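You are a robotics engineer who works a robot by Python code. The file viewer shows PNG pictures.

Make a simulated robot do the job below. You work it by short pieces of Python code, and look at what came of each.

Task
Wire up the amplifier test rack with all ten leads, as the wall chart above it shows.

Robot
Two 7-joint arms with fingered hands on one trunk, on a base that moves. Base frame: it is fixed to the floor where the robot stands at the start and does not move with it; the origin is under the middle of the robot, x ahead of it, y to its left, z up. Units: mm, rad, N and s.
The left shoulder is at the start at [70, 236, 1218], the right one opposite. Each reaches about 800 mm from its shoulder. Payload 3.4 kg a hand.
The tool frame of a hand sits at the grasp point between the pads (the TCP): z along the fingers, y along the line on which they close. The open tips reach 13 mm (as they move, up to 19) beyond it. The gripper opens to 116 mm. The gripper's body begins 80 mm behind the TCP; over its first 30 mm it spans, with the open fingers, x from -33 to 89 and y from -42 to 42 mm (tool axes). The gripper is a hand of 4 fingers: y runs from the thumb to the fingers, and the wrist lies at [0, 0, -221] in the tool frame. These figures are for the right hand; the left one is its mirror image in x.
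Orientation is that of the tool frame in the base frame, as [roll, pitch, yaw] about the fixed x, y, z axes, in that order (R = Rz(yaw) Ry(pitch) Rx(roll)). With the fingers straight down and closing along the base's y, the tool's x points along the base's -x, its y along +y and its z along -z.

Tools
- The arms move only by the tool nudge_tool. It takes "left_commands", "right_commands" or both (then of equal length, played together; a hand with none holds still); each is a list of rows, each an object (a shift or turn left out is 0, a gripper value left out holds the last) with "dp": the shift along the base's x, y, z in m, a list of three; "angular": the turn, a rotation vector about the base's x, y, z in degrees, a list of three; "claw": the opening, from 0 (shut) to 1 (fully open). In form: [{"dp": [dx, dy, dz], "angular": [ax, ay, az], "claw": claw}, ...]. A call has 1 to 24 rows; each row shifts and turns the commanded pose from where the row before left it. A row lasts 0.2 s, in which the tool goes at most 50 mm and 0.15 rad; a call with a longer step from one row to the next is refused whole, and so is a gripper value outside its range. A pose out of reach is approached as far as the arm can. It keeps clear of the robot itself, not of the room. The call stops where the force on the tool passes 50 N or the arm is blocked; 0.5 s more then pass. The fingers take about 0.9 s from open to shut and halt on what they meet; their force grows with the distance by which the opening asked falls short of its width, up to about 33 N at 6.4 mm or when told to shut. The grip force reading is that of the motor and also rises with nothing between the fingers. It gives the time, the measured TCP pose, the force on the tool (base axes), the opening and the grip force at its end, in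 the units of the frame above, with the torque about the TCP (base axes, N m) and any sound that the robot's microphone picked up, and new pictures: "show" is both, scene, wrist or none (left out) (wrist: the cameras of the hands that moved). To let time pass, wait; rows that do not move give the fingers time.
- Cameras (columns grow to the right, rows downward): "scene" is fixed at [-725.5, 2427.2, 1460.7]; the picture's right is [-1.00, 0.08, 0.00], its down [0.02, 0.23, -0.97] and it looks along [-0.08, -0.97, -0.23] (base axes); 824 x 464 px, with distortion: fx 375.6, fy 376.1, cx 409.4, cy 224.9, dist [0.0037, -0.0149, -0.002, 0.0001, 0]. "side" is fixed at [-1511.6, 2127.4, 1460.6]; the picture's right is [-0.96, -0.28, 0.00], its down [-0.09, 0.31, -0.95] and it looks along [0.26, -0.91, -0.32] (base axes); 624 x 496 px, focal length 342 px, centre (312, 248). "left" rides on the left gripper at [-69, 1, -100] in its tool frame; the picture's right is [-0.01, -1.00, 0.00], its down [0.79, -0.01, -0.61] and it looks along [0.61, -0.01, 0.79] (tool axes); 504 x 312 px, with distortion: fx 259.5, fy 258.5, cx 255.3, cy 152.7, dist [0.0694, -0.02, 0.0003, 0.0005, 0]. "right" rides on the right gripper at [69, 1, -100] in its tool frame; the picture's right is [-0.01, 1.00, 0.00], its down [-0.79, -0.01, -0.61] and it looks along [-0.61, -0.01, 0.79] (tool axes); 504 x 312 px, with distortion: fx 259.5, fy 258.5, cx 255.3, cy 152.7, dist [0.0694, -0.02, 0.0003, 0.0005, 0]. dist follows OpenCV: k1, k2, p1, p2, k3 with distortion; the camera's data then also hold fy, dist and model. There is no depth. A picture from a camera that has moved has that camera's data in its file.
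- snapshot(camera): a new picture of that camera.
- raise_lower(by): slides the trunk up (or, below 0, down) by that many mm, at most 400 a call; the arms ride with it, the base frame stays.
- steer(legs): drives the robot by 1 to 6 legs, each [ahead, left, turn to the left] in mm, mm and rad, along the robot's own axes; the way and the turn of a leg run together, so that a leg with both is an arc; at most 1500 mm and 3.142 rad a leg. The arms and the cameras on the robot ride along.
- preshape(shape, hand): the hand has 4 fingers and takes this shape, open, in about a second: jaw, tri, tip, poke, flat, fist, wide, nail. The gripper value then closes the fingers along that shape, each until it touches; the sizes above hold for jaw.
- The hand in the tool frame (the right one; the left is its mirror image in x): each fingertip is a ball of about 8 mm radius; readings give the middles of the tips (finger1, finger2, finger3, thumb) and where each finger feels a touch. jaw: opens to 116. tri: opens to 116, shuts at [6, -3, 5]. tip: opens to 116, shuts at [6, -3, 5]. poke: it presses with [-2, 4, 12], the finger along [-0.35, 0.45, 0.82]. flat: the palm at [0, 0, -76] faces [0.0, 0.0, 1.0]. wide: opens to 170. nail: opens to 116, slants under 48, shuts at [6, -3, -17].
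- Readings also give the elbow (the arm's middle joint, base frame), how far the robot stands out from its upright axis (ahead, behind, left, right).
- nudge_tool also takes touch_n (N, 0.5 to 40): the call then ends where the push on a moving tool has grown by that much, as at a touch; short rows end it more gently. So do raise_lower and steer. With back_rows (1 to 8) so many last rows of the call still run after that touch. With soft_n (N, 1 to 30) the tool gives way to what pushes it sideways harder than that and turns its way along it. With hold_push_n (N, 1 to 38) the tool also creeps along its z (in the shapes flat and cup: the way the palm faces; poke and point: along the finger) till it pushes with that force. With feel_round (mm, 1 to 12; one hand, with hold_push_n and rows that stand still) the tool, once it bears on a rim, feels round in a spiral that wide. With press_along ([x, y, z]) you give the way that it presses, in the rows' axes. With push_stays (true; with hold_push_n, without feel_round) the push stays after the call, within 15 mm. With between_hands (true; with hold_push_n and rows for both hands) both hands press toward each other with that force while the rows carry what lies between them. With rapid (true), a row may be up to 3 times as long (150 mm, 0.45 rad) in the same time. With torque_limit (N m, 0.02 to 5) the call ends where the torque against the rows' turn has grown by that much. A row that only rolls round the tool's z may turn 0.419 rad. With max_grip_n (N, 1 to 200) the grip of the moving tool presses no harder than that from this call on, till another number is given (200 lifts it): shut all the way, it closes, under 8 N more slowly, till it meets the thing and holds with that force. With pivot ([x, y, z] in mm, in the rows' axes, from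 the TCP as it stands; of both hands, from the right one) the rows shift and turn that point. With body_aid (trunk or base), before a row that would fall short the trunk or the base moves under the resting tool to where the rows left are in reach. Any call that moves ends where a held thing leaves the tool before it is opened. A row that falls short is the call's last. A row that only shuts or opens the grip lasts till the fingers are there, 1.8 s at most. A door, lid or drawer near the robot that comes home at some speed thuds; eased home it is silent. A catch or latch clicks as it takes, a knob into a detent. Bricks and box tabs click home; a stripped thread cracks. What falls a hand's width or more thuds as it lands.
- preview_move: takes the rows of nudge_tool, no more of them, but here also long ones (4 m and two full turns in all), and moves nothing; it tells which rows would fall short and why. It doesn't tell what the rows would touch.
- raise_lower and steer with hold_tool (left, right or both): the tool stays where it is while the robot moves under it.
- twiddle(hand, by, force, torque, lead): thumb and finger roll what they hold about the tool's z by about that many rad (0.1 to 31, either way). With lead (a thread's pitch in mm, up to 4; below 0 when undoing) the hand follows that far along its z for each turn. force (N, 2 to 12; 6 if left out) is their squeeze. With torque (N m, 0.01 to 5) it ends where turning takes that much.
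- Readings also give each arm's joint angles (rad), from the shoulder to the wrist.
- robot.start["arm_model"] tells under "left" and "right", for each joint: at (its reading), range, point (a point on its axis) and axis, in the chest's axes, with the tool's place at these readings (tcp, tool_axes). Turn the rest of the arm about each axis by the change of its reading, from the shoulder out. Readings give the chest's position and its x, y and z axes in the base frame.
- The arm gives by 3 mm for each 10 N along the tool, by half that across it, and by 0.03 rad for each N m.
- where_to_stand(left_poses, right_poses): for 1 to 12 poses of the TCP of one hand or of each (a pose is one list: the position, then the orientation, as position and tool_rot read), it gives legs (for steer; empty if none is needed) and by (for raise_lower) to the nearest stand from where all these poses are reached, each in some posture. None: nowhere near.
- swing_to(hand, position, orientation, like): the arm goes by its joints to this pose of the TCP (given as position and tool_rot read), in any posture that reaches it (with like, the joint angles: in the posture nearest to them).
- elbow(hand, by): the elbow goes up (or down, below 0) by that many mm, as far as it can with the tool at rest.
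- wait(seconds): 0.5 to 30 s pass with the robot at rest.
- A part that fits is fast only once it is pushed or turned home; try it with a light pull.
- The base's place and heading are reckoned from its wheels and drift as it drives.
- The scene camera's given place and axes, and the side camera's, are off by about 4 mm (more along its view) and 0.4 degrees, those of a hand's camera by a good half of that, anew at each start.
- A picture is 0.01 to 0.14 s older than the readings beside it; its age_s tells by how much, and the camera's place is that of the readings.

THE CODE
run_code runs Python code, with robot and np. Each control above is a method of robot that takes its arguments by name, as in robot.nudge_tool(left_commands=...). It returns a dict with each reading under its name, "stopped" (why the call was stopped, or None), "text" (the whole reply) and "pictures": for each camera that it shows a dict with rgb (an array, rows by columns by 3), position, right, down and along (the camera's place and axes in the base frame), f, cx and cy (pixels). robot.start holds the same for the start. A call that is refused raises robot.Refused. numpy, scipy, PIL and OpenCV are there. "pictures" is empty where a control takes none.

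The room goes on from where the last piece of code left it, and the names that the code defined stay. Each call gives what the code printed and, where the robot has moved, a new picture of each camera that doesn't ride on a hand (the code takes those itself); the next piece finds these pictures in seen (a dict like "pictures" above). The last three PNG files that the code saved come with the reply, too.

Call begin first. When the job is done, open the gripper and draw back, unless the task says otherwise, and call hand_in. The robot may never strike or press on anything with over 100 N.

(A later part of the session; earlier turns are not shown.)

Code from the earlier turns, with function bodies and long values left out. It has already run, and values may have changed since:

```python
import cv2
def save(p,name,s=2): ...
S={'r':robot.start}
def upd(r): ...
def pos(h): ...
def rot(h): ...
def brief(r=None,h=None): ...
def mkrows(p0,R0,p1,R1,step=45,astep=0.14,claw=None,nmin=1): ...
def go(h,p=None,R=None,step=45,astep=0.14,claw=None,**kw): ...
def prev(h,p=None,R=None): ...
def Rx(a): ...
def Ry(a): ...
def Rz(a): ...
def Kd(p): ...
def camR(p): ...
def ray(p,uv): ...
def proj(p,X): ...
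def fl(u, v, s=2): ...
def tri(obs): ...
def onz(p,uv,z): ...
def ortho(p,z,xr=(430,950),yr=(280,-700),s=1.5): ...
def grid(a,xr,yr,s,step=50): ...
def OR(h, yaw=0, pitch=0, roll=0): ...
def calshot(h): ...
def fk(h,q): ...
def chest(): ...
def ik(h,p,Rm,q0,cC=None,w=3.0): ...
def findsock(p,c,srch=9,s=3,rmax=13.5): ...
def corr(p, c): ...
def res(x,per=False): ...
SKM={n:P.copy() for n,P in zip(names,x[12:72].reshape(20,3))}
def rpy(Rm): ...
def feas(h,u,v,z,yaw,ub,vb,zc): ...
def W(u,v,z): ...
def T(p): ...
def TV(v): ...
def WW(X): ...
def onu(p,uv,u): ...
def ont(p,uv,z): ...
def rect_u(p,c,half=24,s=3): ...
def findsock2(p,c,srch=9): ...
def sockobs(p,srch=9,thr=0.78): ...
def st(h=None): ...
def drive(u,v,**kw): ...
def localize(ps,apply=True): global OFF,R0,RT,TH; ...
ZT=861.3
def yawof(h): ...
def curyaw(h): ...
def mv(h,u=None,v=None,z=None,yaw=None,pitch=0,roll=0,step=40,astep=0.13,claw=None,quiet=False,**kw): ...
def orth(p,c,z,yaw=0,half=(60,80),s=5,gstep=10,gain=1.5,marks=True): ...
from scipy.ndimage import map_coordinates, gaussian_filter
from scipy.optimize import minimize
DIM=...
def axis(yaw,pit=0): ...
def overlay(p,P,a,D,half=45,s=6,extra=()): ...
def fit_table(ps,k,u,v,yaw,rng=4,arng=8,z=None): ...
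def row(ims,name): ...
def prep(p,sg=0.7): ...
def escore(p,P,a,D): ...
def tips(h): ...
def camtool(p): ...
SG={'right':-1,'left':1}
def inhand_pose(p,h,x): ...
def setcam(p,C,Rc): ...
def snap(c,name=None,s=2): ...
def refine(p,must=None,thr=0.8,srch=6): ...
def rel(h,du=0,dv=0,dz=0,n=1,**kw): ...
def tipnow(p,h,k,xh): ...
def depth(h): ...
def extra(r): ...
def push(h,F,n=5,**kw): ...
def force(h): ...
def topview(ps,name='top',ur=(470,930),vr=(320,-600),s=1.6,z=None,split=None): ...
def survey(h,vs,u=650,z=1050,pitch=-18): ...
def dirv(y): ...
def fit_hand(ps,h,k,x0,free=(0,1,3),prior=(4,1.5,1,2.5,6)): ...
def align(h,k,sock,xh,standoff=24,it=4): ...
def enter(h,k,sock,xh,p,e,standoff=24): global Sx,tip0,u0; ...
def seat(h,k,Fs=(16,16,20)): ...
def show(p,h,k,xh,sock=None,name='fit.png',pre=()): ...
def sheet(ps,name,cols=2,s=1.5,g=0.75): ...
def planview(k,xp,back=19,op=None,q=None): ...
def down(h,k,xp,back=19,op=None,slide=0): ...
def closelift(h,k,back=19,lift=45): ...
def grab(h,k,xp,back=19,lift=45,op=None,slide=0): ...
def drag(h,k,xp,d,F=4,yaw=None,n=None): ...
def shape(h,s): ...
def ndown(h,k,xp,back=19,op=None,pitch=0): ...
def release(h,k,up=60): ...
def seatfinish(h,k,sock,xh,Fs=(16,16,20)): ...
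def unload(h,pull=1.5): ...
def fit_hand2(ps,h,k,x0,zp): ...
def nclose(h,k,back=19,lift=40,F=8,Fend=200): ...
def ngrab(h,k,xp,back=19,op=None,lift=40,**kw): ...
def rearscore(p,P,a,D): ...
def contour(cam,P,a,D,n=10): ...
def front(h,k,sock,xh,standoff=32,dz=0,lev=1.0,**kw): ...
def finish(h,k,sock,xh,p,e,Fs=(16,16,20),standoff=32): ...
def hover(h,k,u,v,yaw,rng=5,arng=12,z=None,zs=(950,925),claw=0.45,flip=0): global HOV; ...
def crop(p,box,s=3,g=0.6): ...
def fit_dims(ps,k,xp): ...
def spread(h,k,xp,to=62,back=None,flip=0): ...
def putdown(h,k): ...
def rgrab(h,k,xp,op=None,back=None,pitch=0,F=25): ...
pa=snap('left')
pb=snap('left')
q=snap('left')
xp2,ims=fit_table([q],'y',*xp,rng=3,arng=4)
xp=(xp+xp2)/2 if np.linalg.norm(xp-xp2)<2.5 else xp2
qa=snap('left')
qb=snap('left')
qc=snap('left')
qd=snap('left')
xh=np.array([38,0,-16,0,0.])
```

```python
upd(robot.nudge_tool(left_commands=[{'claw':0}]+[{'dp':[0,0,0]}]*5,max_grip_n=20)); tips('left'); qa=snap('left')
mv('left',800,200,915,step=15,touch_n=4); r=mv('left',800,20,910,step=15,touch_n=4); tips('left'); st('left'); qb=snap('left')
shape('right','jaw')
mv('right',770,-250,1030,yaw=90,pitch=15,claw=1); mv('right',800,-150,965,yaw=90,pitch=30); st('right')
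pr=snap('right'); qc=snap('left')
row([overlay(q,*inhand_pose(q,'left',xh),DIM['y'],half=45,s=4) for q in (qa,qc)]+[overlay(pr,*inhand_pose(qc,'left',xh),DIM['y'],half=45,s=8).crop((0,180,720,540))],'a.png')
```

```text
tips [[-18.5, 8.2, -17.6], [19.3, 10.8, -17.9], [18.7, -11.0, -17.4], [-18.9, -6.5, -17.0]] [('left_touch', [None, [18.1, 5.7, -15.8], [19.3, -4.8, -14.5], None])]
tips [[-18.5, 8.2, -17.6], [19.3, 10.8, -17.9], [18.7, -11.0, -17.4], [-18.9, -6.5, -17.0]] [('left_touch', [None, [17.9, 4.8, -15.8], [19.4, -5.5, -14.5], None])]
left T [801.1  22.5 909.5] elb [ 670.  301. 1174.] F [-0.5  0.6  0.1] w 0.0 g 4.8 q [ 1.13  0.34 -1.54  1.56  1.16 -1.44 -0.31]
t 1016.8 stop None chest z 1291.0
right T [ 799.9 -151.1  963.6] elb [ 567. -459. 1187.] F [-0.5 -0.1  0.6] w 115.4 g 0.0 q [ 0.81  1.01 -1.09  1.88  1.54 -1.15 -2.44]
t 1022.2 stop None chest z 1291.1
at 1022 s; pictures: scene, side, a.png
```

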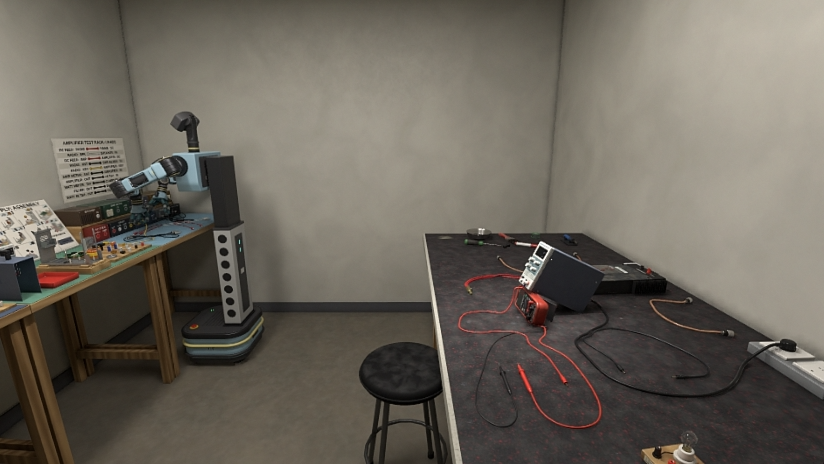

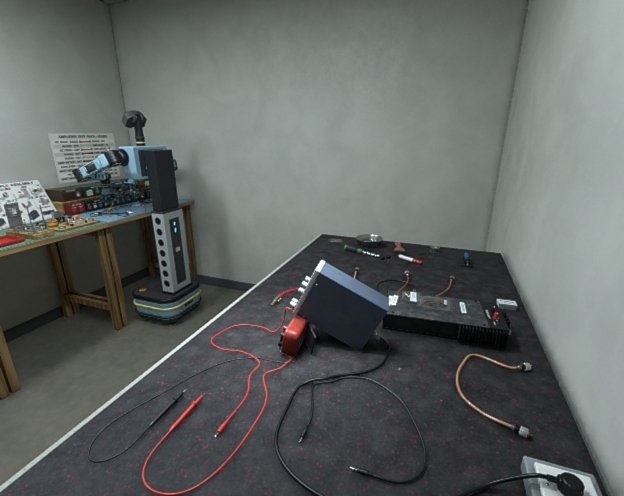

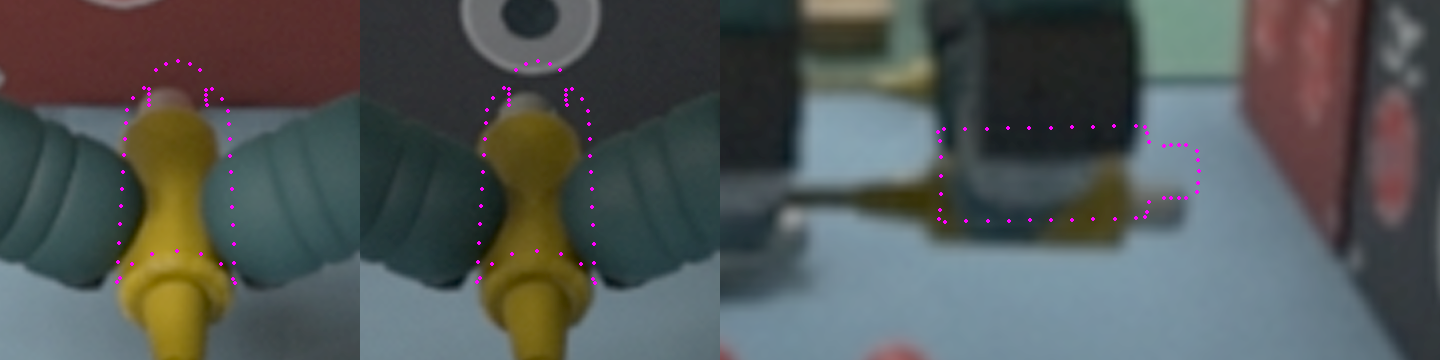

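```python
xh=np.array([35.6,-1.0,-11.6,0,-2.8])
xh=fit_hand([qb,qc],'left','y',xh,free=(1,3),prior=(4,1.5,1,2,6))
r=front('left','y','R_KEY',xh,touch_n=3)
p,e=align('left','y','R_KEY',xh,standoff=32)
mv('right',820,-190,965,yaw=90,pitch=30); pr,sn=refine(snap('right'),thr=0.7); print(sn)
P,a=inhand_pose(p,'left',xh)
row([overlay(p,P,a,DIM['y'],half=50,s=4,extra=[WW(SKM['R_KEY'])]),overlay(pr,P+a*20,a,DIM['y'],half=50,s=8,extra=[WW(SKM['R_KEY']),P+a*8]).crop((0,200,800,600))],'a.png')
```

```text
in hand [ 35.6  -0.1 -11.6   0.4  -2.8] score 2.86
align [1.  2.1 1.7] axis [-0.4 -0. ] 1 | align [-0.2  0.4 -0.3] axis [-0.4  0. ] 1 | align [-0.2  0.2 -0.3] axis [-0.4  0. ] 1 | 
['R_KEY', 'A_KEY', 'A_IN']
at 1027 s; pictures: scene, side, a.png
```

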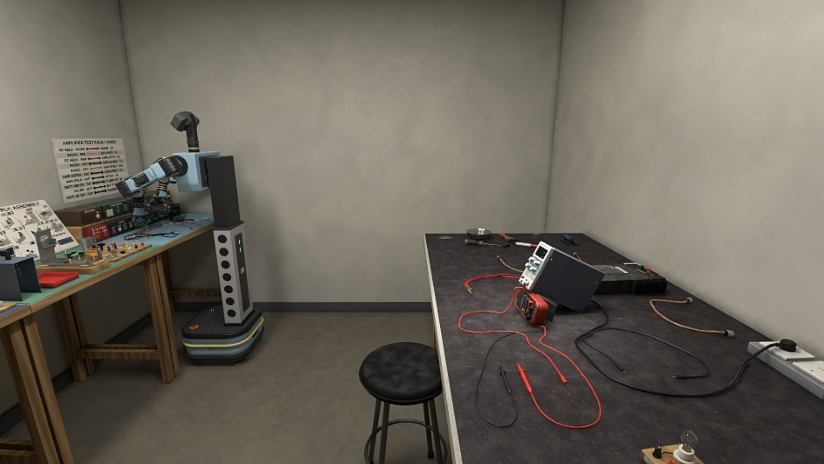

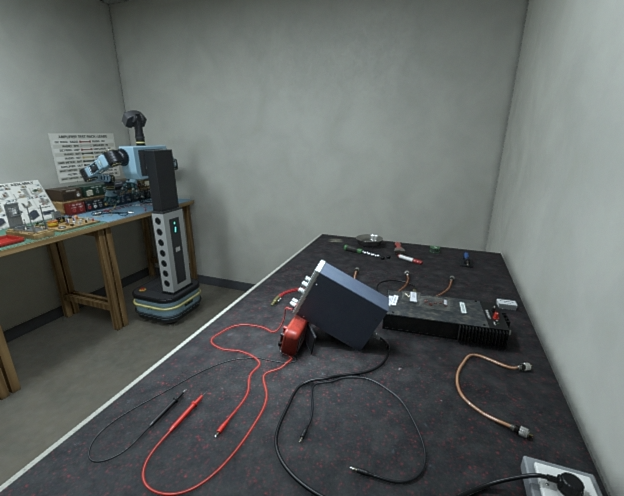

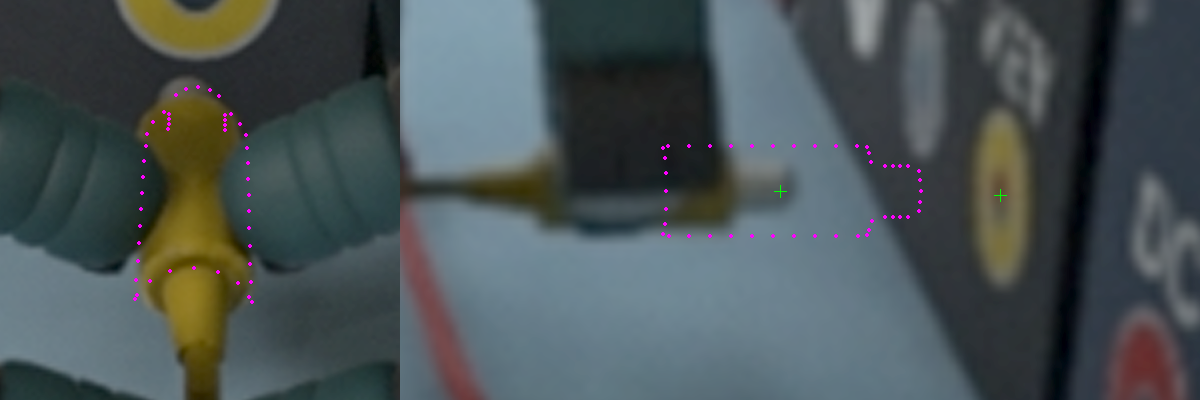

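```python
xh=np.array([37,-1.2,-12.8,-2,-2.8])
p,e=align('left','y','R_KEY',xh,standoff=32)
d=enter('left','y','R_KEY',xh,p,e,32); tips('left'); st('left')
def two(h,k,xh,sock,o=None):
    p=snap(h); P,a=inhand_pose(p,h,xh); ims=[overlay(p,P,a,DIM[k],half=50,s=4,extra=[WW(SKM[sock])])]
    if o: ims.append(overlay(snap(o),P,a,DIM[k],half=50,s=8,extra=[WW(SKM[sock])]).crop((0,200,800,600)))
    row(ims,'a.png')
two('left','y',xh,'R_KEY','right')
```

```text
align [-1.2 -1.4 -2.3] axis [2.1 0.1] 1 | align [-0.2 -0.5  0.2] axis [2. 0.] 1 | align [-0.1 -0.3  0.2] axis [2. 0.] 1 | 
first touch depth 1.2 True []
tips [[-19.0, 7.2, -17.3], [19.3, 10.8, -17.9], [18.7, -11.0, -17.4], [-18.9, -6.5, -17.0]] [('left_touch', [None, [18.6, 6.0, -16.0], [19.3, -5.7, -15.8], None])]
left T [859.5 -23.6 883.2] elb [ 678.  220. 1178.] F [-1.7  1.3 -0.1] w 0.0 g 5.1 q [ 1.14  0.06 -1.55  1.1   1.13 -1.34 -0.5 ]
t 1031.7 stop stopped in row 9 (left hand): the force on the tool changed by as much as was asked; the commanded pose now lies on the row's line, as far along as the tool got chest z 1292.2
at 1032 s; pictures: scene, side, a.png
```

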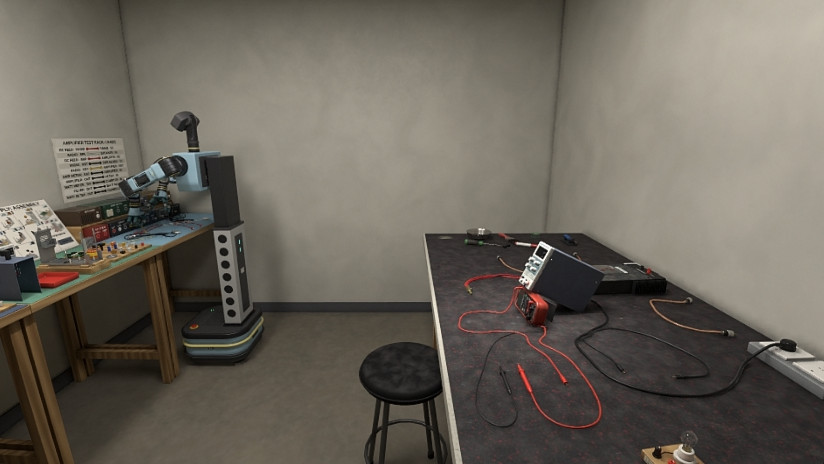

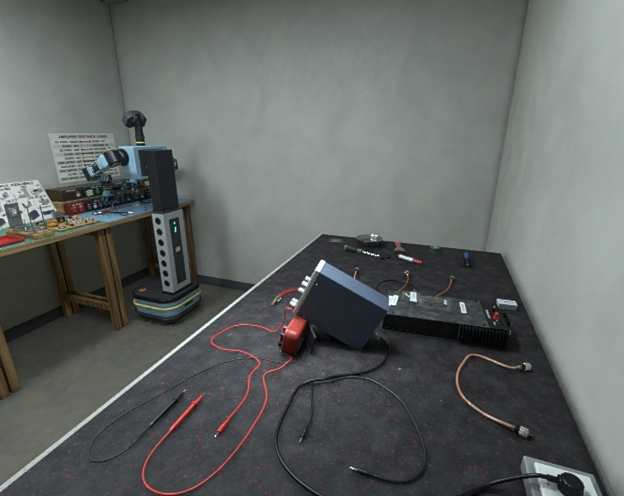

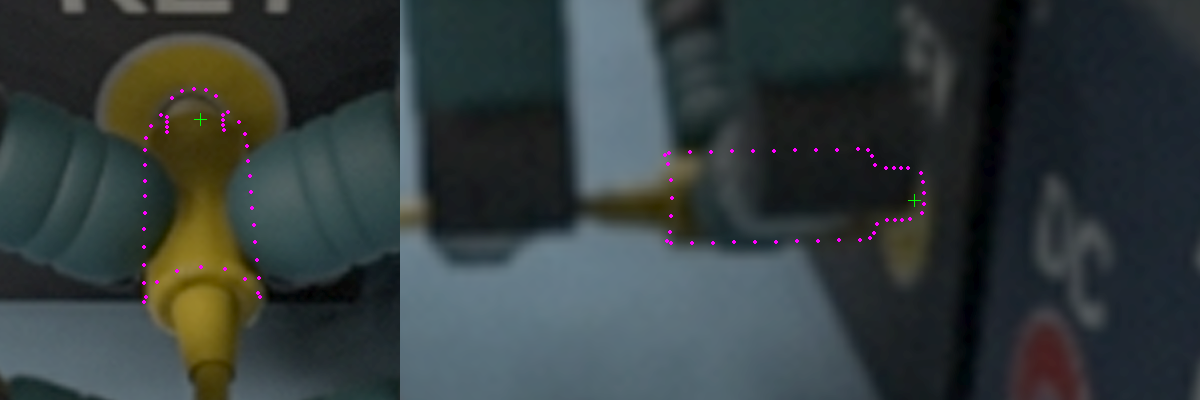

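```python
rel('left',du=-30,n=5)
mv('right',780,-300,1040,yaw=60)
r=mv('left',725,-20,895,yaw=-60,step=12,astep=0.08,touch_n=4)
c=T(pos('left'))[:2]+dirv(-60)*20
putdown('left','y'); shape('left','jaw'); mv('left',725,-20,950,yaw=-60); q=snap('left')
xy,ims=fit_table([q],'y',c[0],c[1],-60,rng=7,arng=16)
SL=survey('left',[130],z=1060,u=620); topview(SL,ur=(520,930),vr=(320,-130),s=2)
```

```text
plug centre [733.5 -36.9 -86.8] score 4.61
at 1053 s; pictures: scene, side, top.png
```

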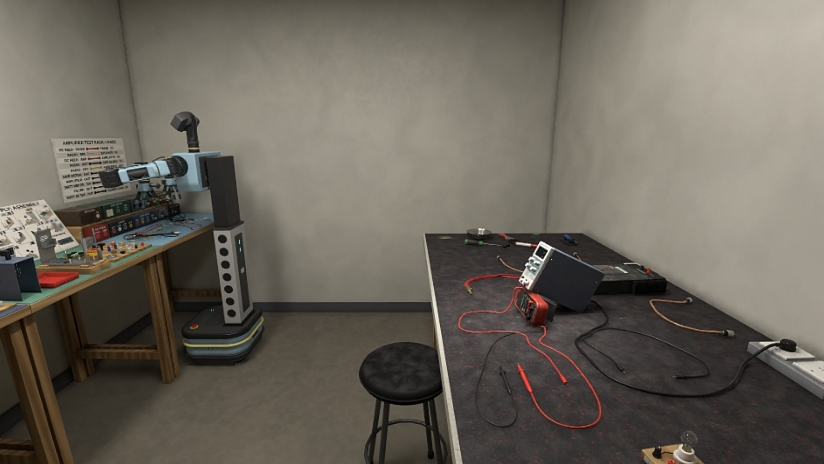

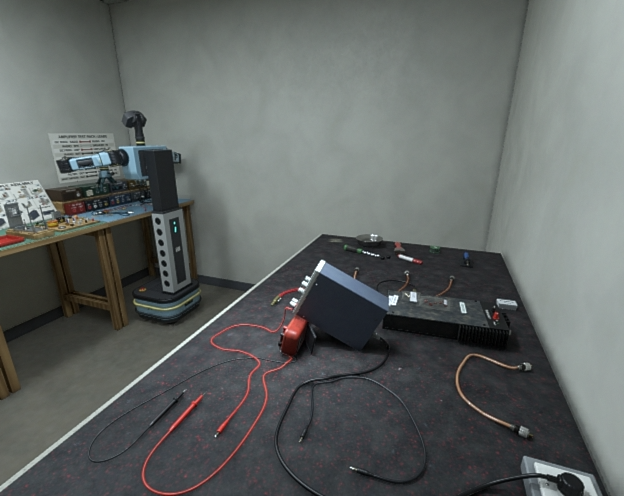

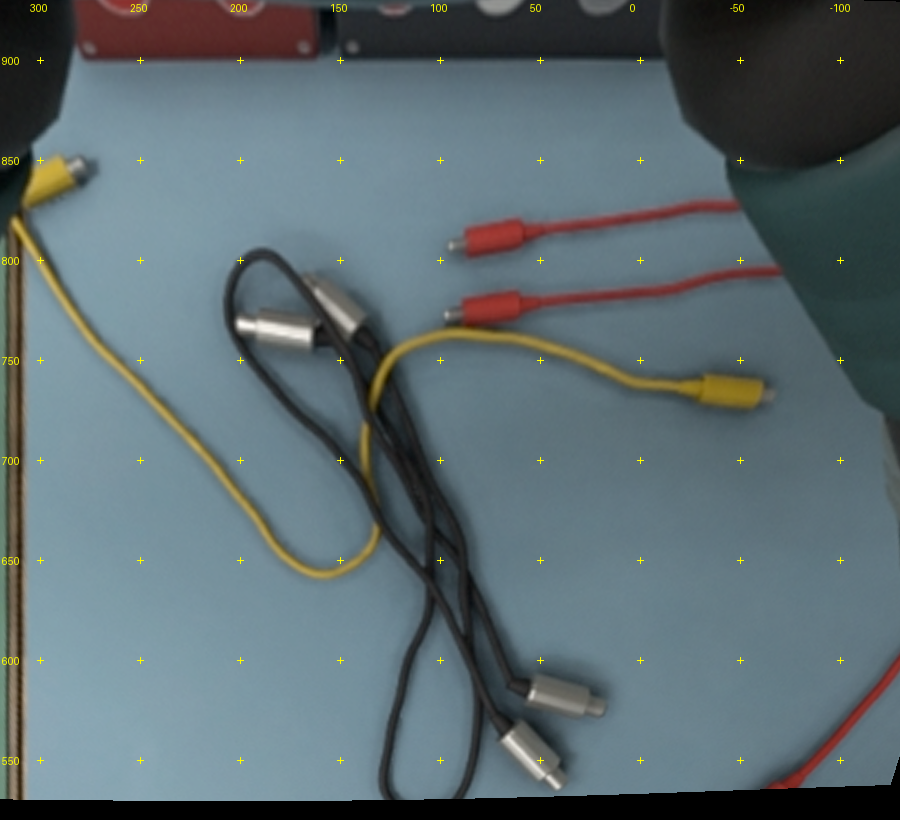

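```python
def feat(p,k):
    key='f'+k
    if key not in p:
        f=gaussian_filter(p['rgb'].astype(np.float32),(0.4,0.4,0)); R_,G_,B_=f[...,0],f[...,1],f[...,2]; s=f.sum(2)+20
        if k=='y': c=np.tanh(((R_+G_)/2-B_)/s/0.2-0.6)
        elif k=='r': c=np.tanh((R_-(G_+B_)/2)/s/0.2-0.5)
        else: c=np.tanh((np.log(R_+8)-np.log(np.percentile(R_[60:280,150:350],70)+8))/0.5-0.5)
        p[key]=[gaussian_filter(c,0.8,order=o) for o in ((0,1),(1,0))]
    return p[key]
_th=np.linspace(0,2*np.pi,24,endpoint=False)
def hullpts(p,P,a,D,n=60):
    e1=np.cross(a,[0.1,0.2,1.]); e1/=np.linalg.norm(e1); e2=np.cross(a,e1); c=D['R']*(np.cos(_th)[:,None]*e1+np.sin(_th)[:,None]*e2)
    H=cv2.convexHull(proj(p,np.r_[P+c,P-a*D['L']+c]).astype(np.float32))[:,0].astype(float); H=np.r_[H,H[:1]]
    s=np.r_[0,np.cumsum(np.linalg.norm(np.diff(H,axis=0),axis=1))]; t=np.linspace(0,s[-1],n,endpoint=False)
    U=np.c_[np.interp(t,s,H[:,0]),np.interp(t,s,H[:,1])]; d=np.roll(U,-1,0)-np.roll(U,1,0); d/=np.linalg.norm(d,axis=1)[:,None]+1e-9
    N=np.c_[-d[:,1],d[:,0]]
    if np.sum(N*(U-U.mean(0)))<0: N=-N
    return U,N
def hscore(p,P,a,k,own=False):
    gx,gy=feat(p,k); U,N=hullpts(p,P,a,DIM[k],n=120); co=[U[:,1],U[:,0]]
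    g=-(map_coordinates(gx,co,order=1)*N[:,0]+map_coordinates(gy,co,order=1)*N[:,1])
    if own:
        r0=proj(p,p['tp']+p['tR']@np.array([SG[p['h']]*19,0,-18.]))[0,1]; g=g*(1-np.exp(-((U[:,1]-r0)/11)**4))
    return 10*np.mean(np.maximum(g,-0.02))
def fit_col(h,k,own,side,x0,pr=(3,1.5,2.0,3,5)):
    x0=np.array(x0,float); pr=np.array(pr)
    def f(x):
        s=np.mean([hscore(p,*inhand_pose(p,h,x),k,True) for p in own])
        if side: s+=np.mean([hscore(q,*inhand_pose(own[-1],h,x),k) for q in side])
        return -s+0.03*np.sum(((x-x0)/pr)**2)
    c=sorted([(f(x0+d),tuple(d)) for d in [np.array([dx,dy,dz+(-0.3*dp),0,dp]) for dx in (-4,-2,0,2,4) for dy in (-1,0.5) for dz in (-4,-2,0,2,4) for dp in (-8,-4,0,4,8)]]); best=None
    for _,d in c[:4]:
        y0=x0+d; s=minimize(f,y0,method='Nelder-Mead',options=dict(initial_simplex=y0+np.r_[np.zeros((1,5)),np.diag([1,.7,1,2,2.])],xatol=.03,fatol=1e-3,maxfev=600))
        if best is None or s.fun<best.fun: best=s
    print('in hand',np.round(best.x,1),'score',round(-best.fun,2)); return best.x
def cclose(h,k,F=25,lift=40,wait=4):
    upd(robot.nudge_tool(**{h+'_commands':[{'claw':0}]+[{'dp':[0,0,0]}]*7},max_grip_n=F,hold_push_n=4)); tips(h); print('g',S['r'][h+'_grip_force'])
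    rel(h,dz=12,n=3); q0=snap(h); upd(robot.wait(seconds=wait)); rel(h,dz=lift-12,n=3); q1=snap(h); tips(h); print('g',S['r'][h+'_grip_force'])
    return q0,q1
mv('left',720,220,1060,yaw=0)
mv('right',730,-150,1000,yaw=-60)
xp=hover('right','y',734,-44,-95,rng=5,arng=8)
shape('right','nail'); ndown('right','y',xp,back=19)
q0,q1=cclose('right','y')
x0=fit_col('right','y',[q0],[],[38,0,-15,0,0]); xh=fit_col('right','y',[q1],[],[38,0,-14,0,0])
row([HOV[0]]+[overlay(q,*inhand_pose(q,'right',x),DIM['y'],half=50,s=4) for q,x in ((q0,x0),(q1,xh))],'a.png')
```

```text
plug centre [732.3 -44.7 -96.4] score 7.41
plug centre [733.7 -43.8 -96.8] score 7.27
ndown: err [0.7 0.6] z 853.0 touch
tips [[19.0, 18.9, -16.3], [-19.1, 19.4, -18.4], [-18.8, -18.7, -17.7], [18.6, -19.1, -16.8]] []
tips [[19.6, 6.6, -16.9], [-18.5, 10.8, -18.5], [-18.7, -12.1, -18.0], [18.9, -6.2, -17.8]] [('right_touch', [None, [-17.7, 5.0, -17.1], [-19.3, -5.6, -15.6], None])]
g 9.3
tips [[19.6, 6.6, -16.9], [-19.0, 11.2, -18.2], [-18.7, -10.1, -18.3], [19.9, -5.2, -18.2]] [('right_touch', [None, [-18.5, 5.1, -16.1], [-17.6, -4.8, -14.9], None])]
g 5.2
Traceback (most recent call last):
  File "code90", line 46, in <module>
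    x0=fit_col('right','y',[q0],[],[38,0,-15,0,0]); xh=fit_col('right','y',[q1],[],[38,0,-14,0,0])
  File "code90", line 32, in fit_col
    c=sorted([(f(x0+d),tuple(d)) for d in [np.array([dx,dy,dz+(-0.3*dp),0,dp]) for dx in (-4,-2,0,2,4) for dy in (-1,0.5) for dz in (-4,-2,0,2,4) for dp in (-8,-4,0,4,8)]]); best=None
               ~^^^^^^
  File "code90", line 29, in f
    s=np.mean([hscore(p,*inhand_pose(p,h,x),k,True) for p in own])
               ~~~~~~^^^^^^^^^^^^^^^^^^^^^^^^^^^^^^
  File "code90", line 21, in hscore
    gx,gy=feat(p,k); U,N=hullpts(p,P,a,DIM[k],n=120); co=[U[:,1],U[:,0]]
    ^^^^^
TypeError: cannot unpack non-iterable float object
at 1082 s; pictures: scene, side
```

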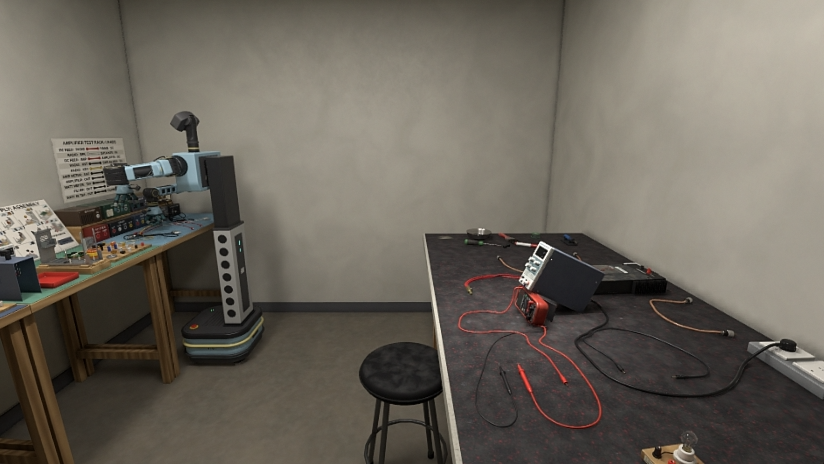

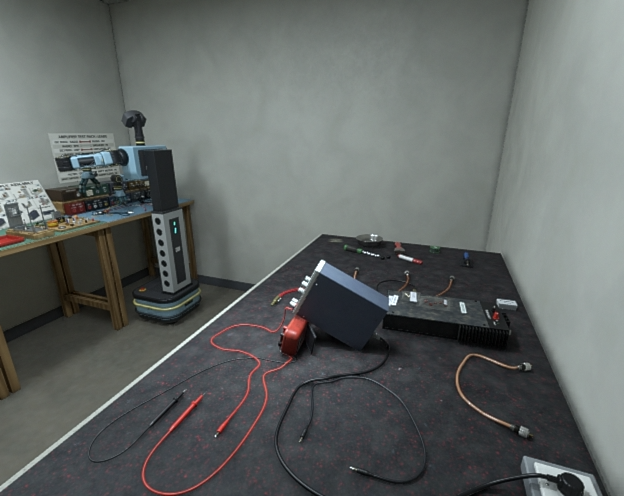

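```python
_feat=feat
def feat(p,k):
    key='feat_'+k
    if key not in p:
        p[key]=_feat({'rgb':p['rgb']},k)
    return p[key]
def gs(h):
    r=S['r']; print('g',r[h+'_grip_force'],'w',r[h+'_width'],np.array(r[h+'_fingertips'])[:,1:].tolist(),r.get(h+'_touch'),extra(r))
rel('right',dz=-25,n=3); qs=[snap('right')]
upd(robot.nudge_tool(right_commands=[{'claw':0}],max_grip_n=25)); gs('right')
upd(robot.nudge_tool(right_commands=[{'claw':0}],max_grip_n=200)); gs('right'); qs.append(snap('right'))
upd(robot.wait(seconds=2)); gs('right')
upd(robot.nudge_tool(right_commands=[{'claw':0.03}])); gs('right'); qs.append(snap('right'))
upd(robot.nudge_tool(right_commands=[{'claw':0}],max_grip_n=25)); gs('right'); qs.append(snap('right'))
xh=fit_col('right','y',[qs[0]],[],[38,0,-14,0,0])
row([overlay(q,*inhand_pose(q,'right',xh),DIM['y'],half=45,s=4) for q in qs],'a.png')
```

```text
g 5.0 w 0.0 [[6.6, -16.9], [11.2, -18.2], [-10.1, -18.3], [-5.2, -18.2]] [None, [-18.3, 4.9, -15.7], [-18.2, -5.1, -15.7], None] []
g 5.2 w 0.0 [[6.6, -16.9], [11.2, -18.2], [-10.1, -18.3], [-5.2, -18.2]] [None, [-18.7, 4.5, -16.4], [-18.0, -4.6, -16.7], None] []
g 4.5 w 0.0 [[6.6, -16.9], [11.2, -18.2], [-10.1, -18.3], [-5.2, -18.2]] [None, [-18.7, 5.3, -15.6], [-17.5, -4.8, -16.6], None] []
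g 0.2 w 3.8 [[10.1, -17.1], [10.1, -16.9], [-11.5, -16.2], [-10.1, -16.7]] [None, [-17.9, 4.9, -13.5], [-18.2, -4.6, -15.1], None] []
g 5.3 w 0.0 [[6.7, -17.1], [10.4, -16.9], [-10.0, -16.4], [-7.2, -17.1]] [None, [-18.0, 5.2, -14.3], [-17.6, -3.8, -14.6], None] []
in hand [39.   0.7 -9.4 -0.4 -7.3] score 1.64
at 1088 s; pictures: scene, side, a.png
```

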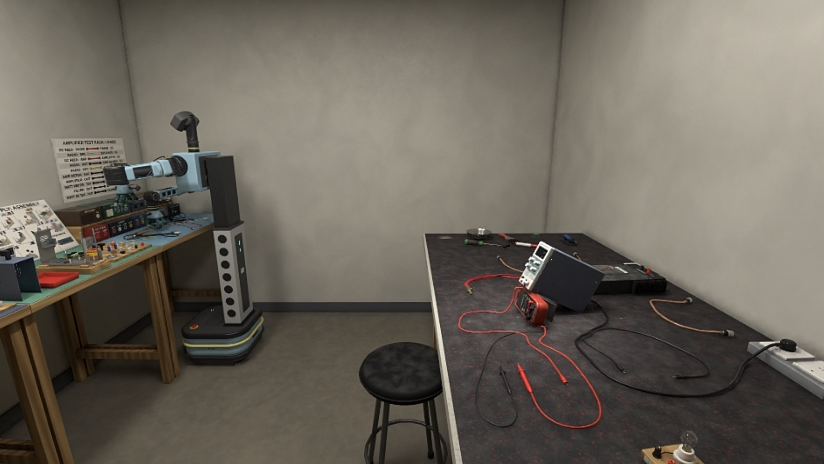

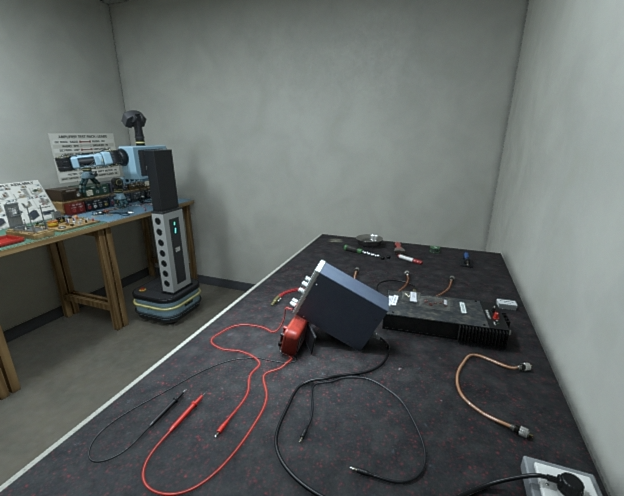

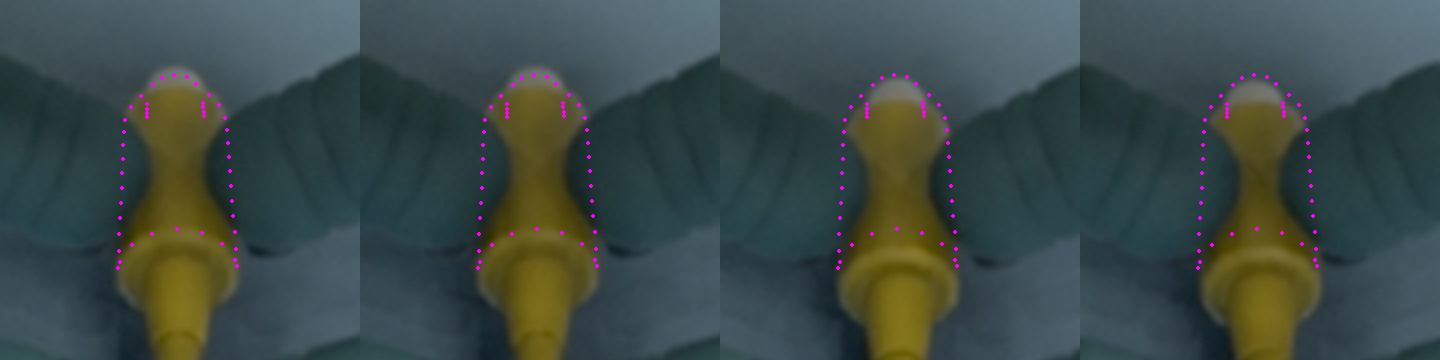

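```python
putdown('right','y'); mv('right',z=925); shape('right','jaw')
xp=hover('right','y',733,-44,-96,rng=5,arng=8)
shape('right','nail'); ndown('right','y',xp,back=19+3,pitch=-11)
upd(robot.nudge_tool(right_commands=[{'claw':0}]+[{'dp':[0,0,0]}]*4,max_grip_n=10,hold_push_n=3)); gs('right'); qs=[snap('right')]
rel('right',dz=10,n=2); gs('right'); qs.append(snap('right'))
upd(robot.nudge_tool(right_commands=[{'claw':0}],max_grip_n=25)); gs('right'); qs.append(snap('right'))
upd(robot.wait(seconds=5)); gs('right'); qs.append(snap('right'))
row([overlay(q,*inhand_pose(q,'right',np.array([38,0,-14,0,0.])),DIM['y'],half=45,s=4) for q in qs],'a.png')
```

```text
plug centre [736.2 -44.5 -98.6] score 7.41
plug centre [736.4 -44.7 -98.3] score 7.27
ndown: err [1.6 0.5] z 856.8 touch
tips [[18.5, 19.4, -18.1], [-19.5, 19.2, -17.0], [-19.1, -20.6, -16.8], [19.0, -18.6, -17.4]] [('right_touch', [None, [-22.8, 18.2, -8.5], None, None])]
g 10.0 w 1.3 [[6.5, -19.7], [11.3, -18.2], [-12.3, -18.2], [-5.7, -18.9]] [None, [-19.1, 5.2, -16.7], [-19.1, -7.1, -16.4], None] []
g 9.7 w 0.6 [[6.5, -19.7], [9.9, -18.9], [-11.4, -18.0], [-5.7, -18.9]] [None, [-19.4, 5.8, -16.7], [-19.2, -6.6, -16.0], None] []
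g 25.2 w 0.7 [[4.5, -19.9], [9.1, -18.8], [-9.8, -19.5], [-4.9, -20.2]] [None, [-18.7, 5.5, -16.6], [-19.4, -5.3, -16.6], None] []
g 24.9 w 0.7 [[4.5, -19.9], [9.1, -18.8], [-9.8, -19.5], [-4.9, -20.2]] [None, [-18.7, 5.1, -16.8], [-18.6, -5.6, -16.7], None] []
at 1115 s; pictures: scene, side, a.png
```

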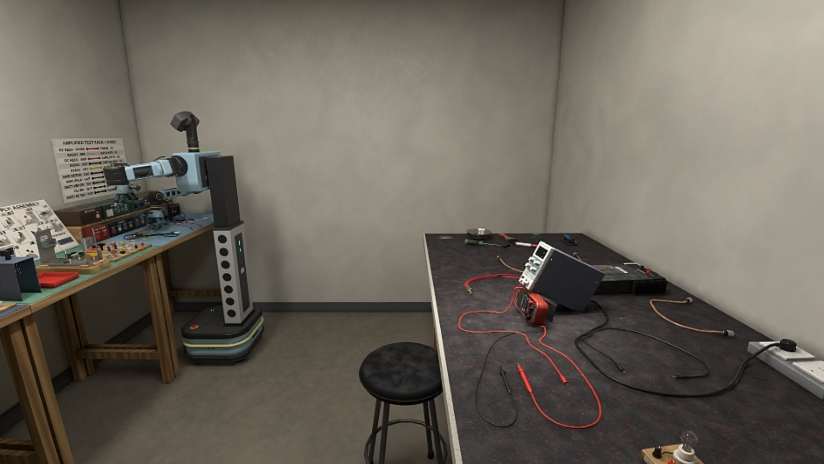

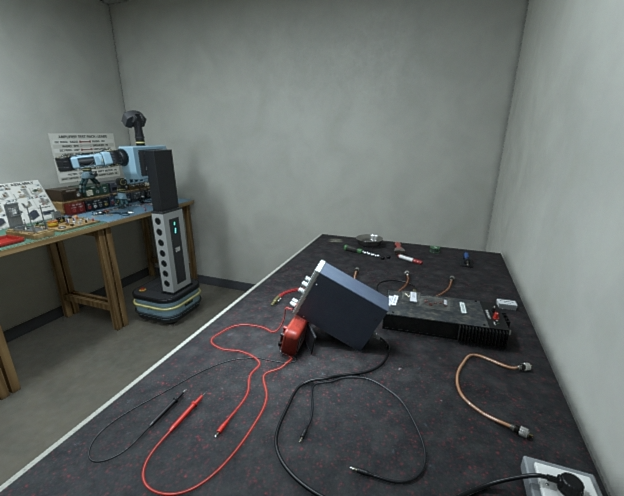

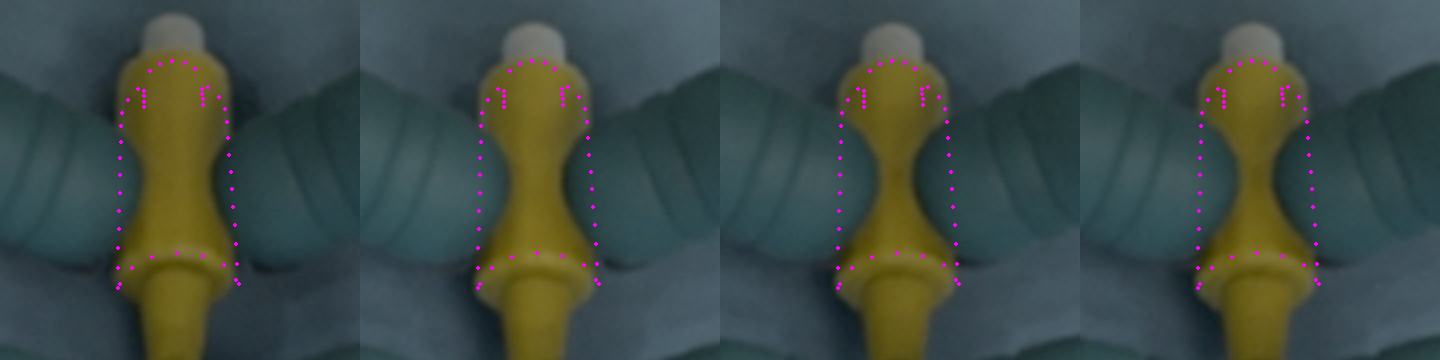

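```python
xh=fit_col('right','y',qs[-2:],[],[39,0.4,-17.5,0,9])
rel('right',dz=30,n=3)
r=mv('right',790,-130,905,yaw=0,pitch=-11,step=12,astep=0.08,touch_n=4); gs('right')
front('right','y','A_KEY',xh,touch_n=3)
mv('left',790,100,1020,yaw=-90,pitch=20,claw=1); mv('left',815,30,965,yaw=-90,pitch=30); st()
def measure(h,o,k,sock,xh,standoff=32):
    p,s1=refine(snap(h),sock); q,s2=refine(snap(o),thr=0.72); print(s1,s2)
    x=fit_col(h,k,[p],[q],xh); P,a=inhand_pose(p,h,x)
    row([overlay(p,P,a,DIM[k],half=50,s=4,extra=[WW(SKM[sock])]),overlay(q,P,a,DIM[k],half=50,s=8,extra=[WW(SKM[sock])]).crop((0,200,800,600))],'a.png')
    tip,aa=tipnow(p,h,k,x); print('err',np.round(SKM[sock]-[standoff,0,0]-tip,1),'axis',np.round(np.degrees(aa[1:]),1)); return x,p,q
xh2,p,q=measure('right','left','y','A_KEY',xh)
```

```text
in hand [ 41.1   0.  -15.   -0.4   5.6] score 1.71
g 25.5 w 0.7 [[4.5, -19.9], [9.1, -18.8], [-9.8, -19.5], [-4.9, -20.2]] [None, [-18.6, 4.6, -16.2], [-19.2, -5.4, -16.5], None] []
left T [814.9  31.6 964.3] elb [ 634.  387. 1196.] F [-0.3  1.4 -0.6] w 115.5 g 0.1 q [ 1.12  0.7  -1.43  1.76  1.5  -1.04 -2.19]
right T [ 821.8 -139.   887.7] elb [ 650. -371. 1179.] F [-0.7  0.3 -0.7] w 0.7 g 24.5 q [ 1.09  0.58 -1.48  1.52  1.25 -1.43 -0.62]
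t 1128.3 stop None chest z 1291.5
['A_KEY'] ['R_ANT', 'R_KEY']
in hand [ 39.2   0.1 -15.1  -1.2   0.9] score 2.29
err [ 1.3  2.6 -0.4] axis [-1.1 -4.7]
at 1128 s; pictures: scene, side, a.png
```

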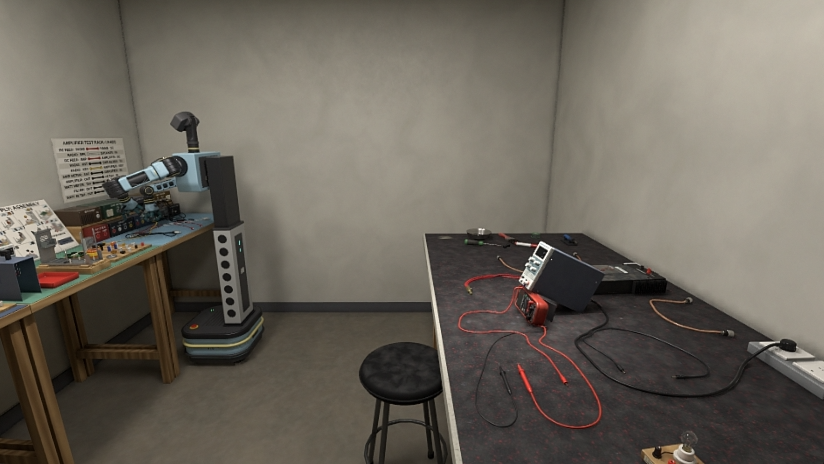

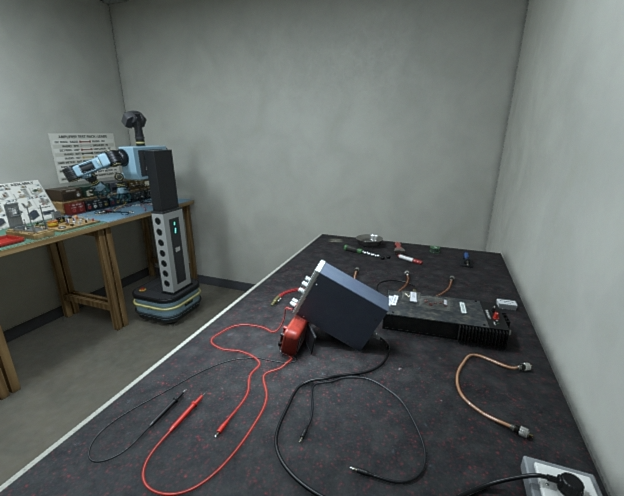

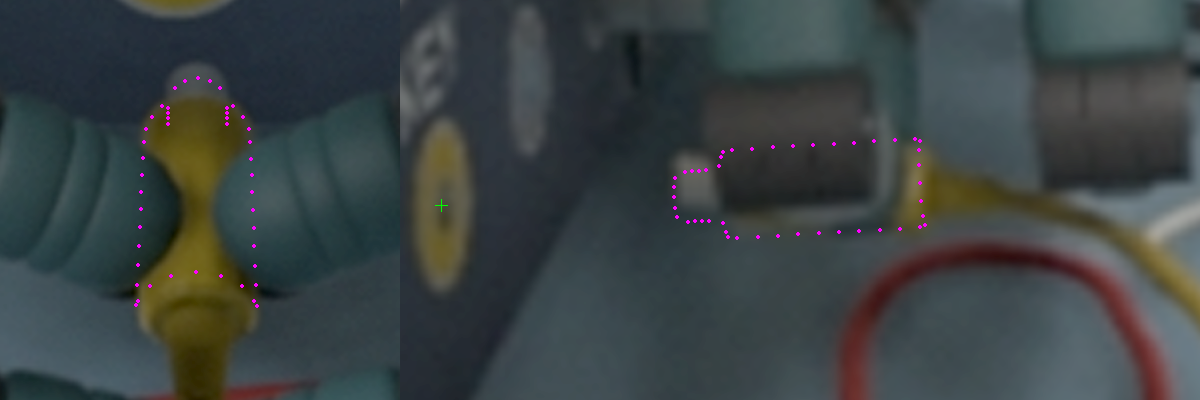

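```python
mv('left',825,-10,935,yaw=-90,pitch=47,step=20,touch_n=4); st('left')
def ovl2(p,q,h,k,x,sock):
    P,a=inhand_pose(p,h,x); global OV
    OV=[(p,proj(p,P-a*10)[0].astype(int)*0+np.array([int(proj(p,P-a*10)[0][0]-40),int(proj(p,P-a*10)[0][1]-40)]),40,5)]
    row([overlay(p,P,a,DIM[k],half=40,s=5,extra=[WW(SKM[sock])]),overlay(q,P,a,DIM[k],half=55,s=8,extra=[WW(SKM[sock]),WW(SKM[sock]-[32,0,0])]).crop((0,240,880,640))],'a.png')
p,s1=refine(snap('right'),'A_KEY'); q,s2=refine(snap('left'),thr=0.72); print(s1,s2)
xh=np.array([39.2,0.1,-17.0,-1,8.])
ovl2(p,q,'right','y',xh,'A_KEY')
```

```text
left T [823.1 -11.9 935.4] elb [ 621.  371. 1153.] F [0.3 0.  0.1] w 115.5 g 0.1 q [ 0.92  0.63 -1.35  1.57  1.72 -0.82 -2.55]
t 1131.5 stop None chest z 1291.6
['A_KEY'] ['A_DC']
at 1132 s; pictures: scene, side, a.png
```

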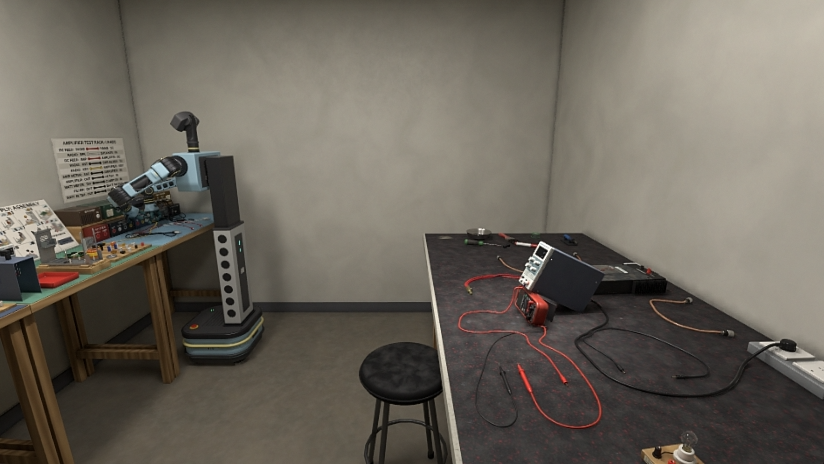

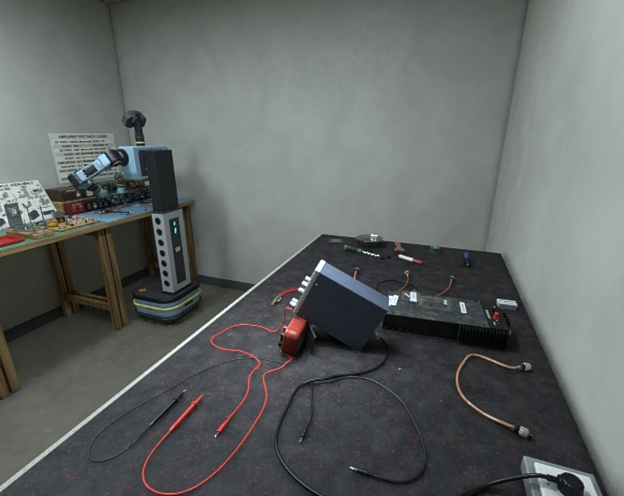

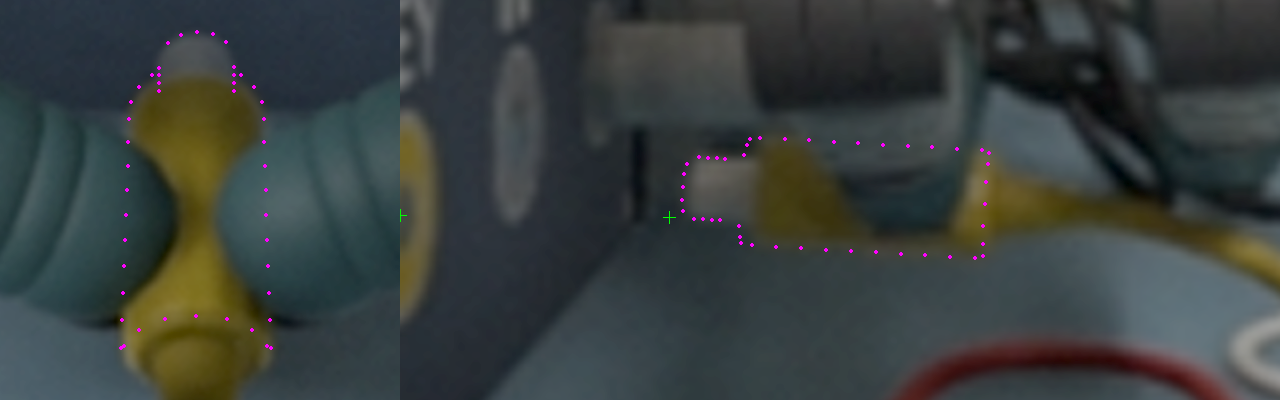

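```python
xh=np.array([38.4,0.1,-17.0,-1,7.5])
front('right','y','A_KEY',xh,lev=0.85,touch_n=3)
p,e=align('right','y','A_KEY',xh,standoff=32)
d=enter('right','y','A_KEY',xh,p,e,32)
r=push('right',7,n=8); gs('right')
p=snap('right'); q=snap('left'); ovl2(p,q,'right','y',xh,'A_KEY')
```

```text
align [ 0.5 -0.2  1.1] axis [0.1 1.3] 1 | align [ 0.   0.3 -0.2] axis [0.  1.3] 1 | 
first touch depth 1.8 True []
push 7 depth 2.0 F [-5.1 -0.2  0.9] T [ 856.9 -138.6  883.5] []
g 24.9 w 0.7 [[4.5, -19.9], [9.1, -18.8], [-9.8, -19.5], [-4.9, -20.2]] [None, [-18.4, 4.6, -16.3], [-18.4, -4.6, -15.7], None] []
at 1139 s; pictures: scene, side, a.png
```

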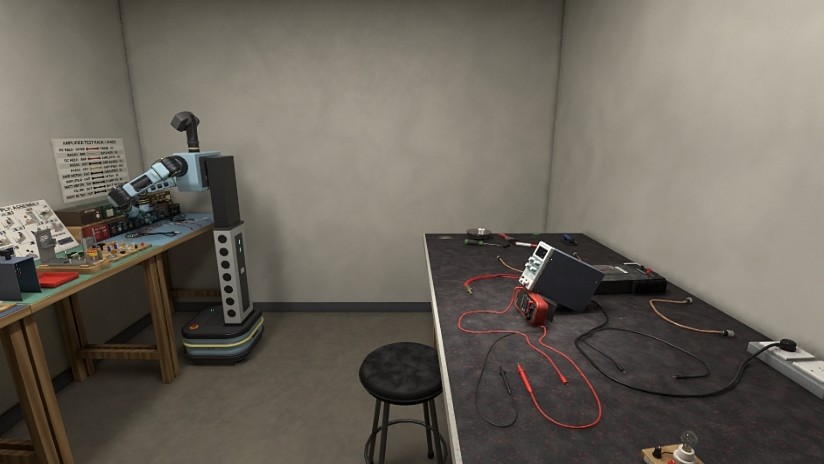

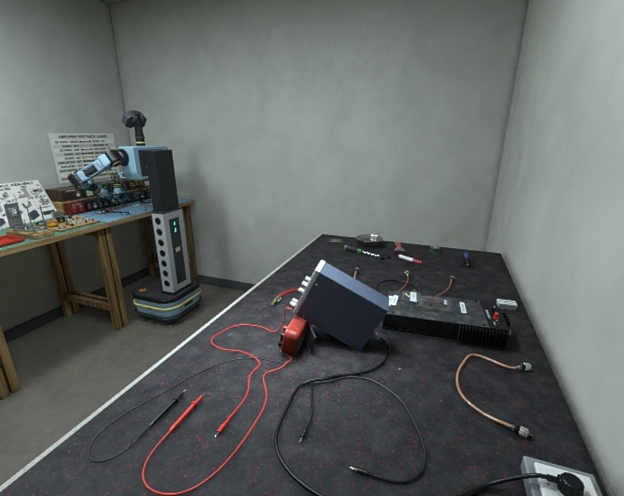

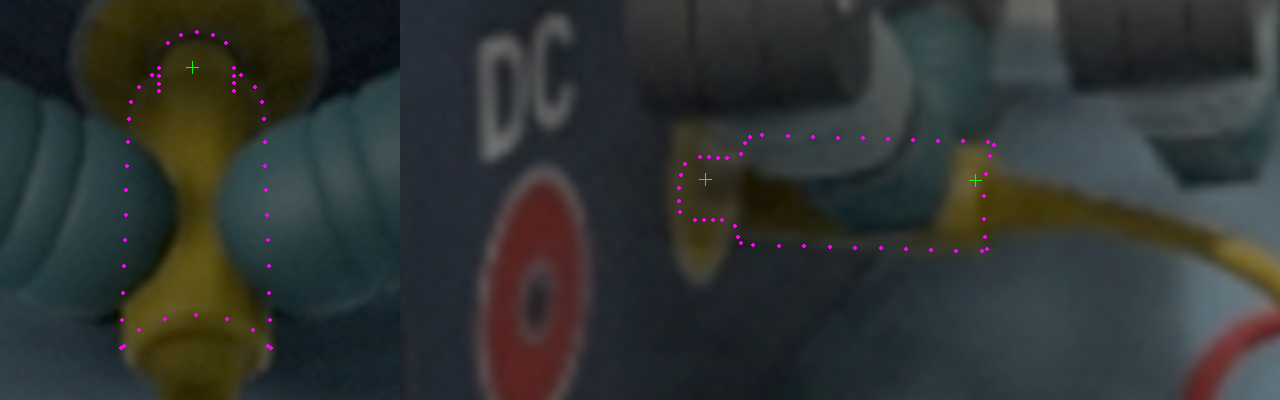

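```python
for F in (10,13,15):
    r=push('right',F,n=10); gs('right')
    if any('heard' in l for l in extra(r)) or depth('right')>10: break
p=snap('right'); q=snap('left'); ovl2(p,q,'right','y',xh,'A_KEY')
```

```text
push 10 depth 5.2 F [-7.9 -0.7  1.4] T [ 860.2 -137.7  883.2] []
g 25.2 w 0.7 [[4.5, -19.9], [9.1, -18.8], [-9.2, -19.4], [-4.9, -20.2]] [None, [-17.2, 5.4, -16.3], [-18.9, -4.7, -16.7], None] []
push 13 depth 5.2 F [-11.6  -1.3   2.7] T [ 860.1 -135.7  882.8] []
g 25.6 w 0.6 [[4.5, -19.9], [9.1, -18.8], [-9.2, -19.4], [-4.9, -20.2]] [None, [-17.8, 5.4, -16.8], [-19.5, -5.6, -17.2], None] []
push 15 depth 5.7 F [-14.2  -0.8   3. ] T [ 860.6 -135.8  882.9] []
g 25.2 w 0.6 [[4.5, -19.9], [9.1, -18.8], [-9.2, -19.4], [-4.9, -20.2]] [None, [-18.1, 5.5, -16.6], [-19.3, -4.8, -16.6], None] []
at 1145 s; pictures: scene, side, a.png
```

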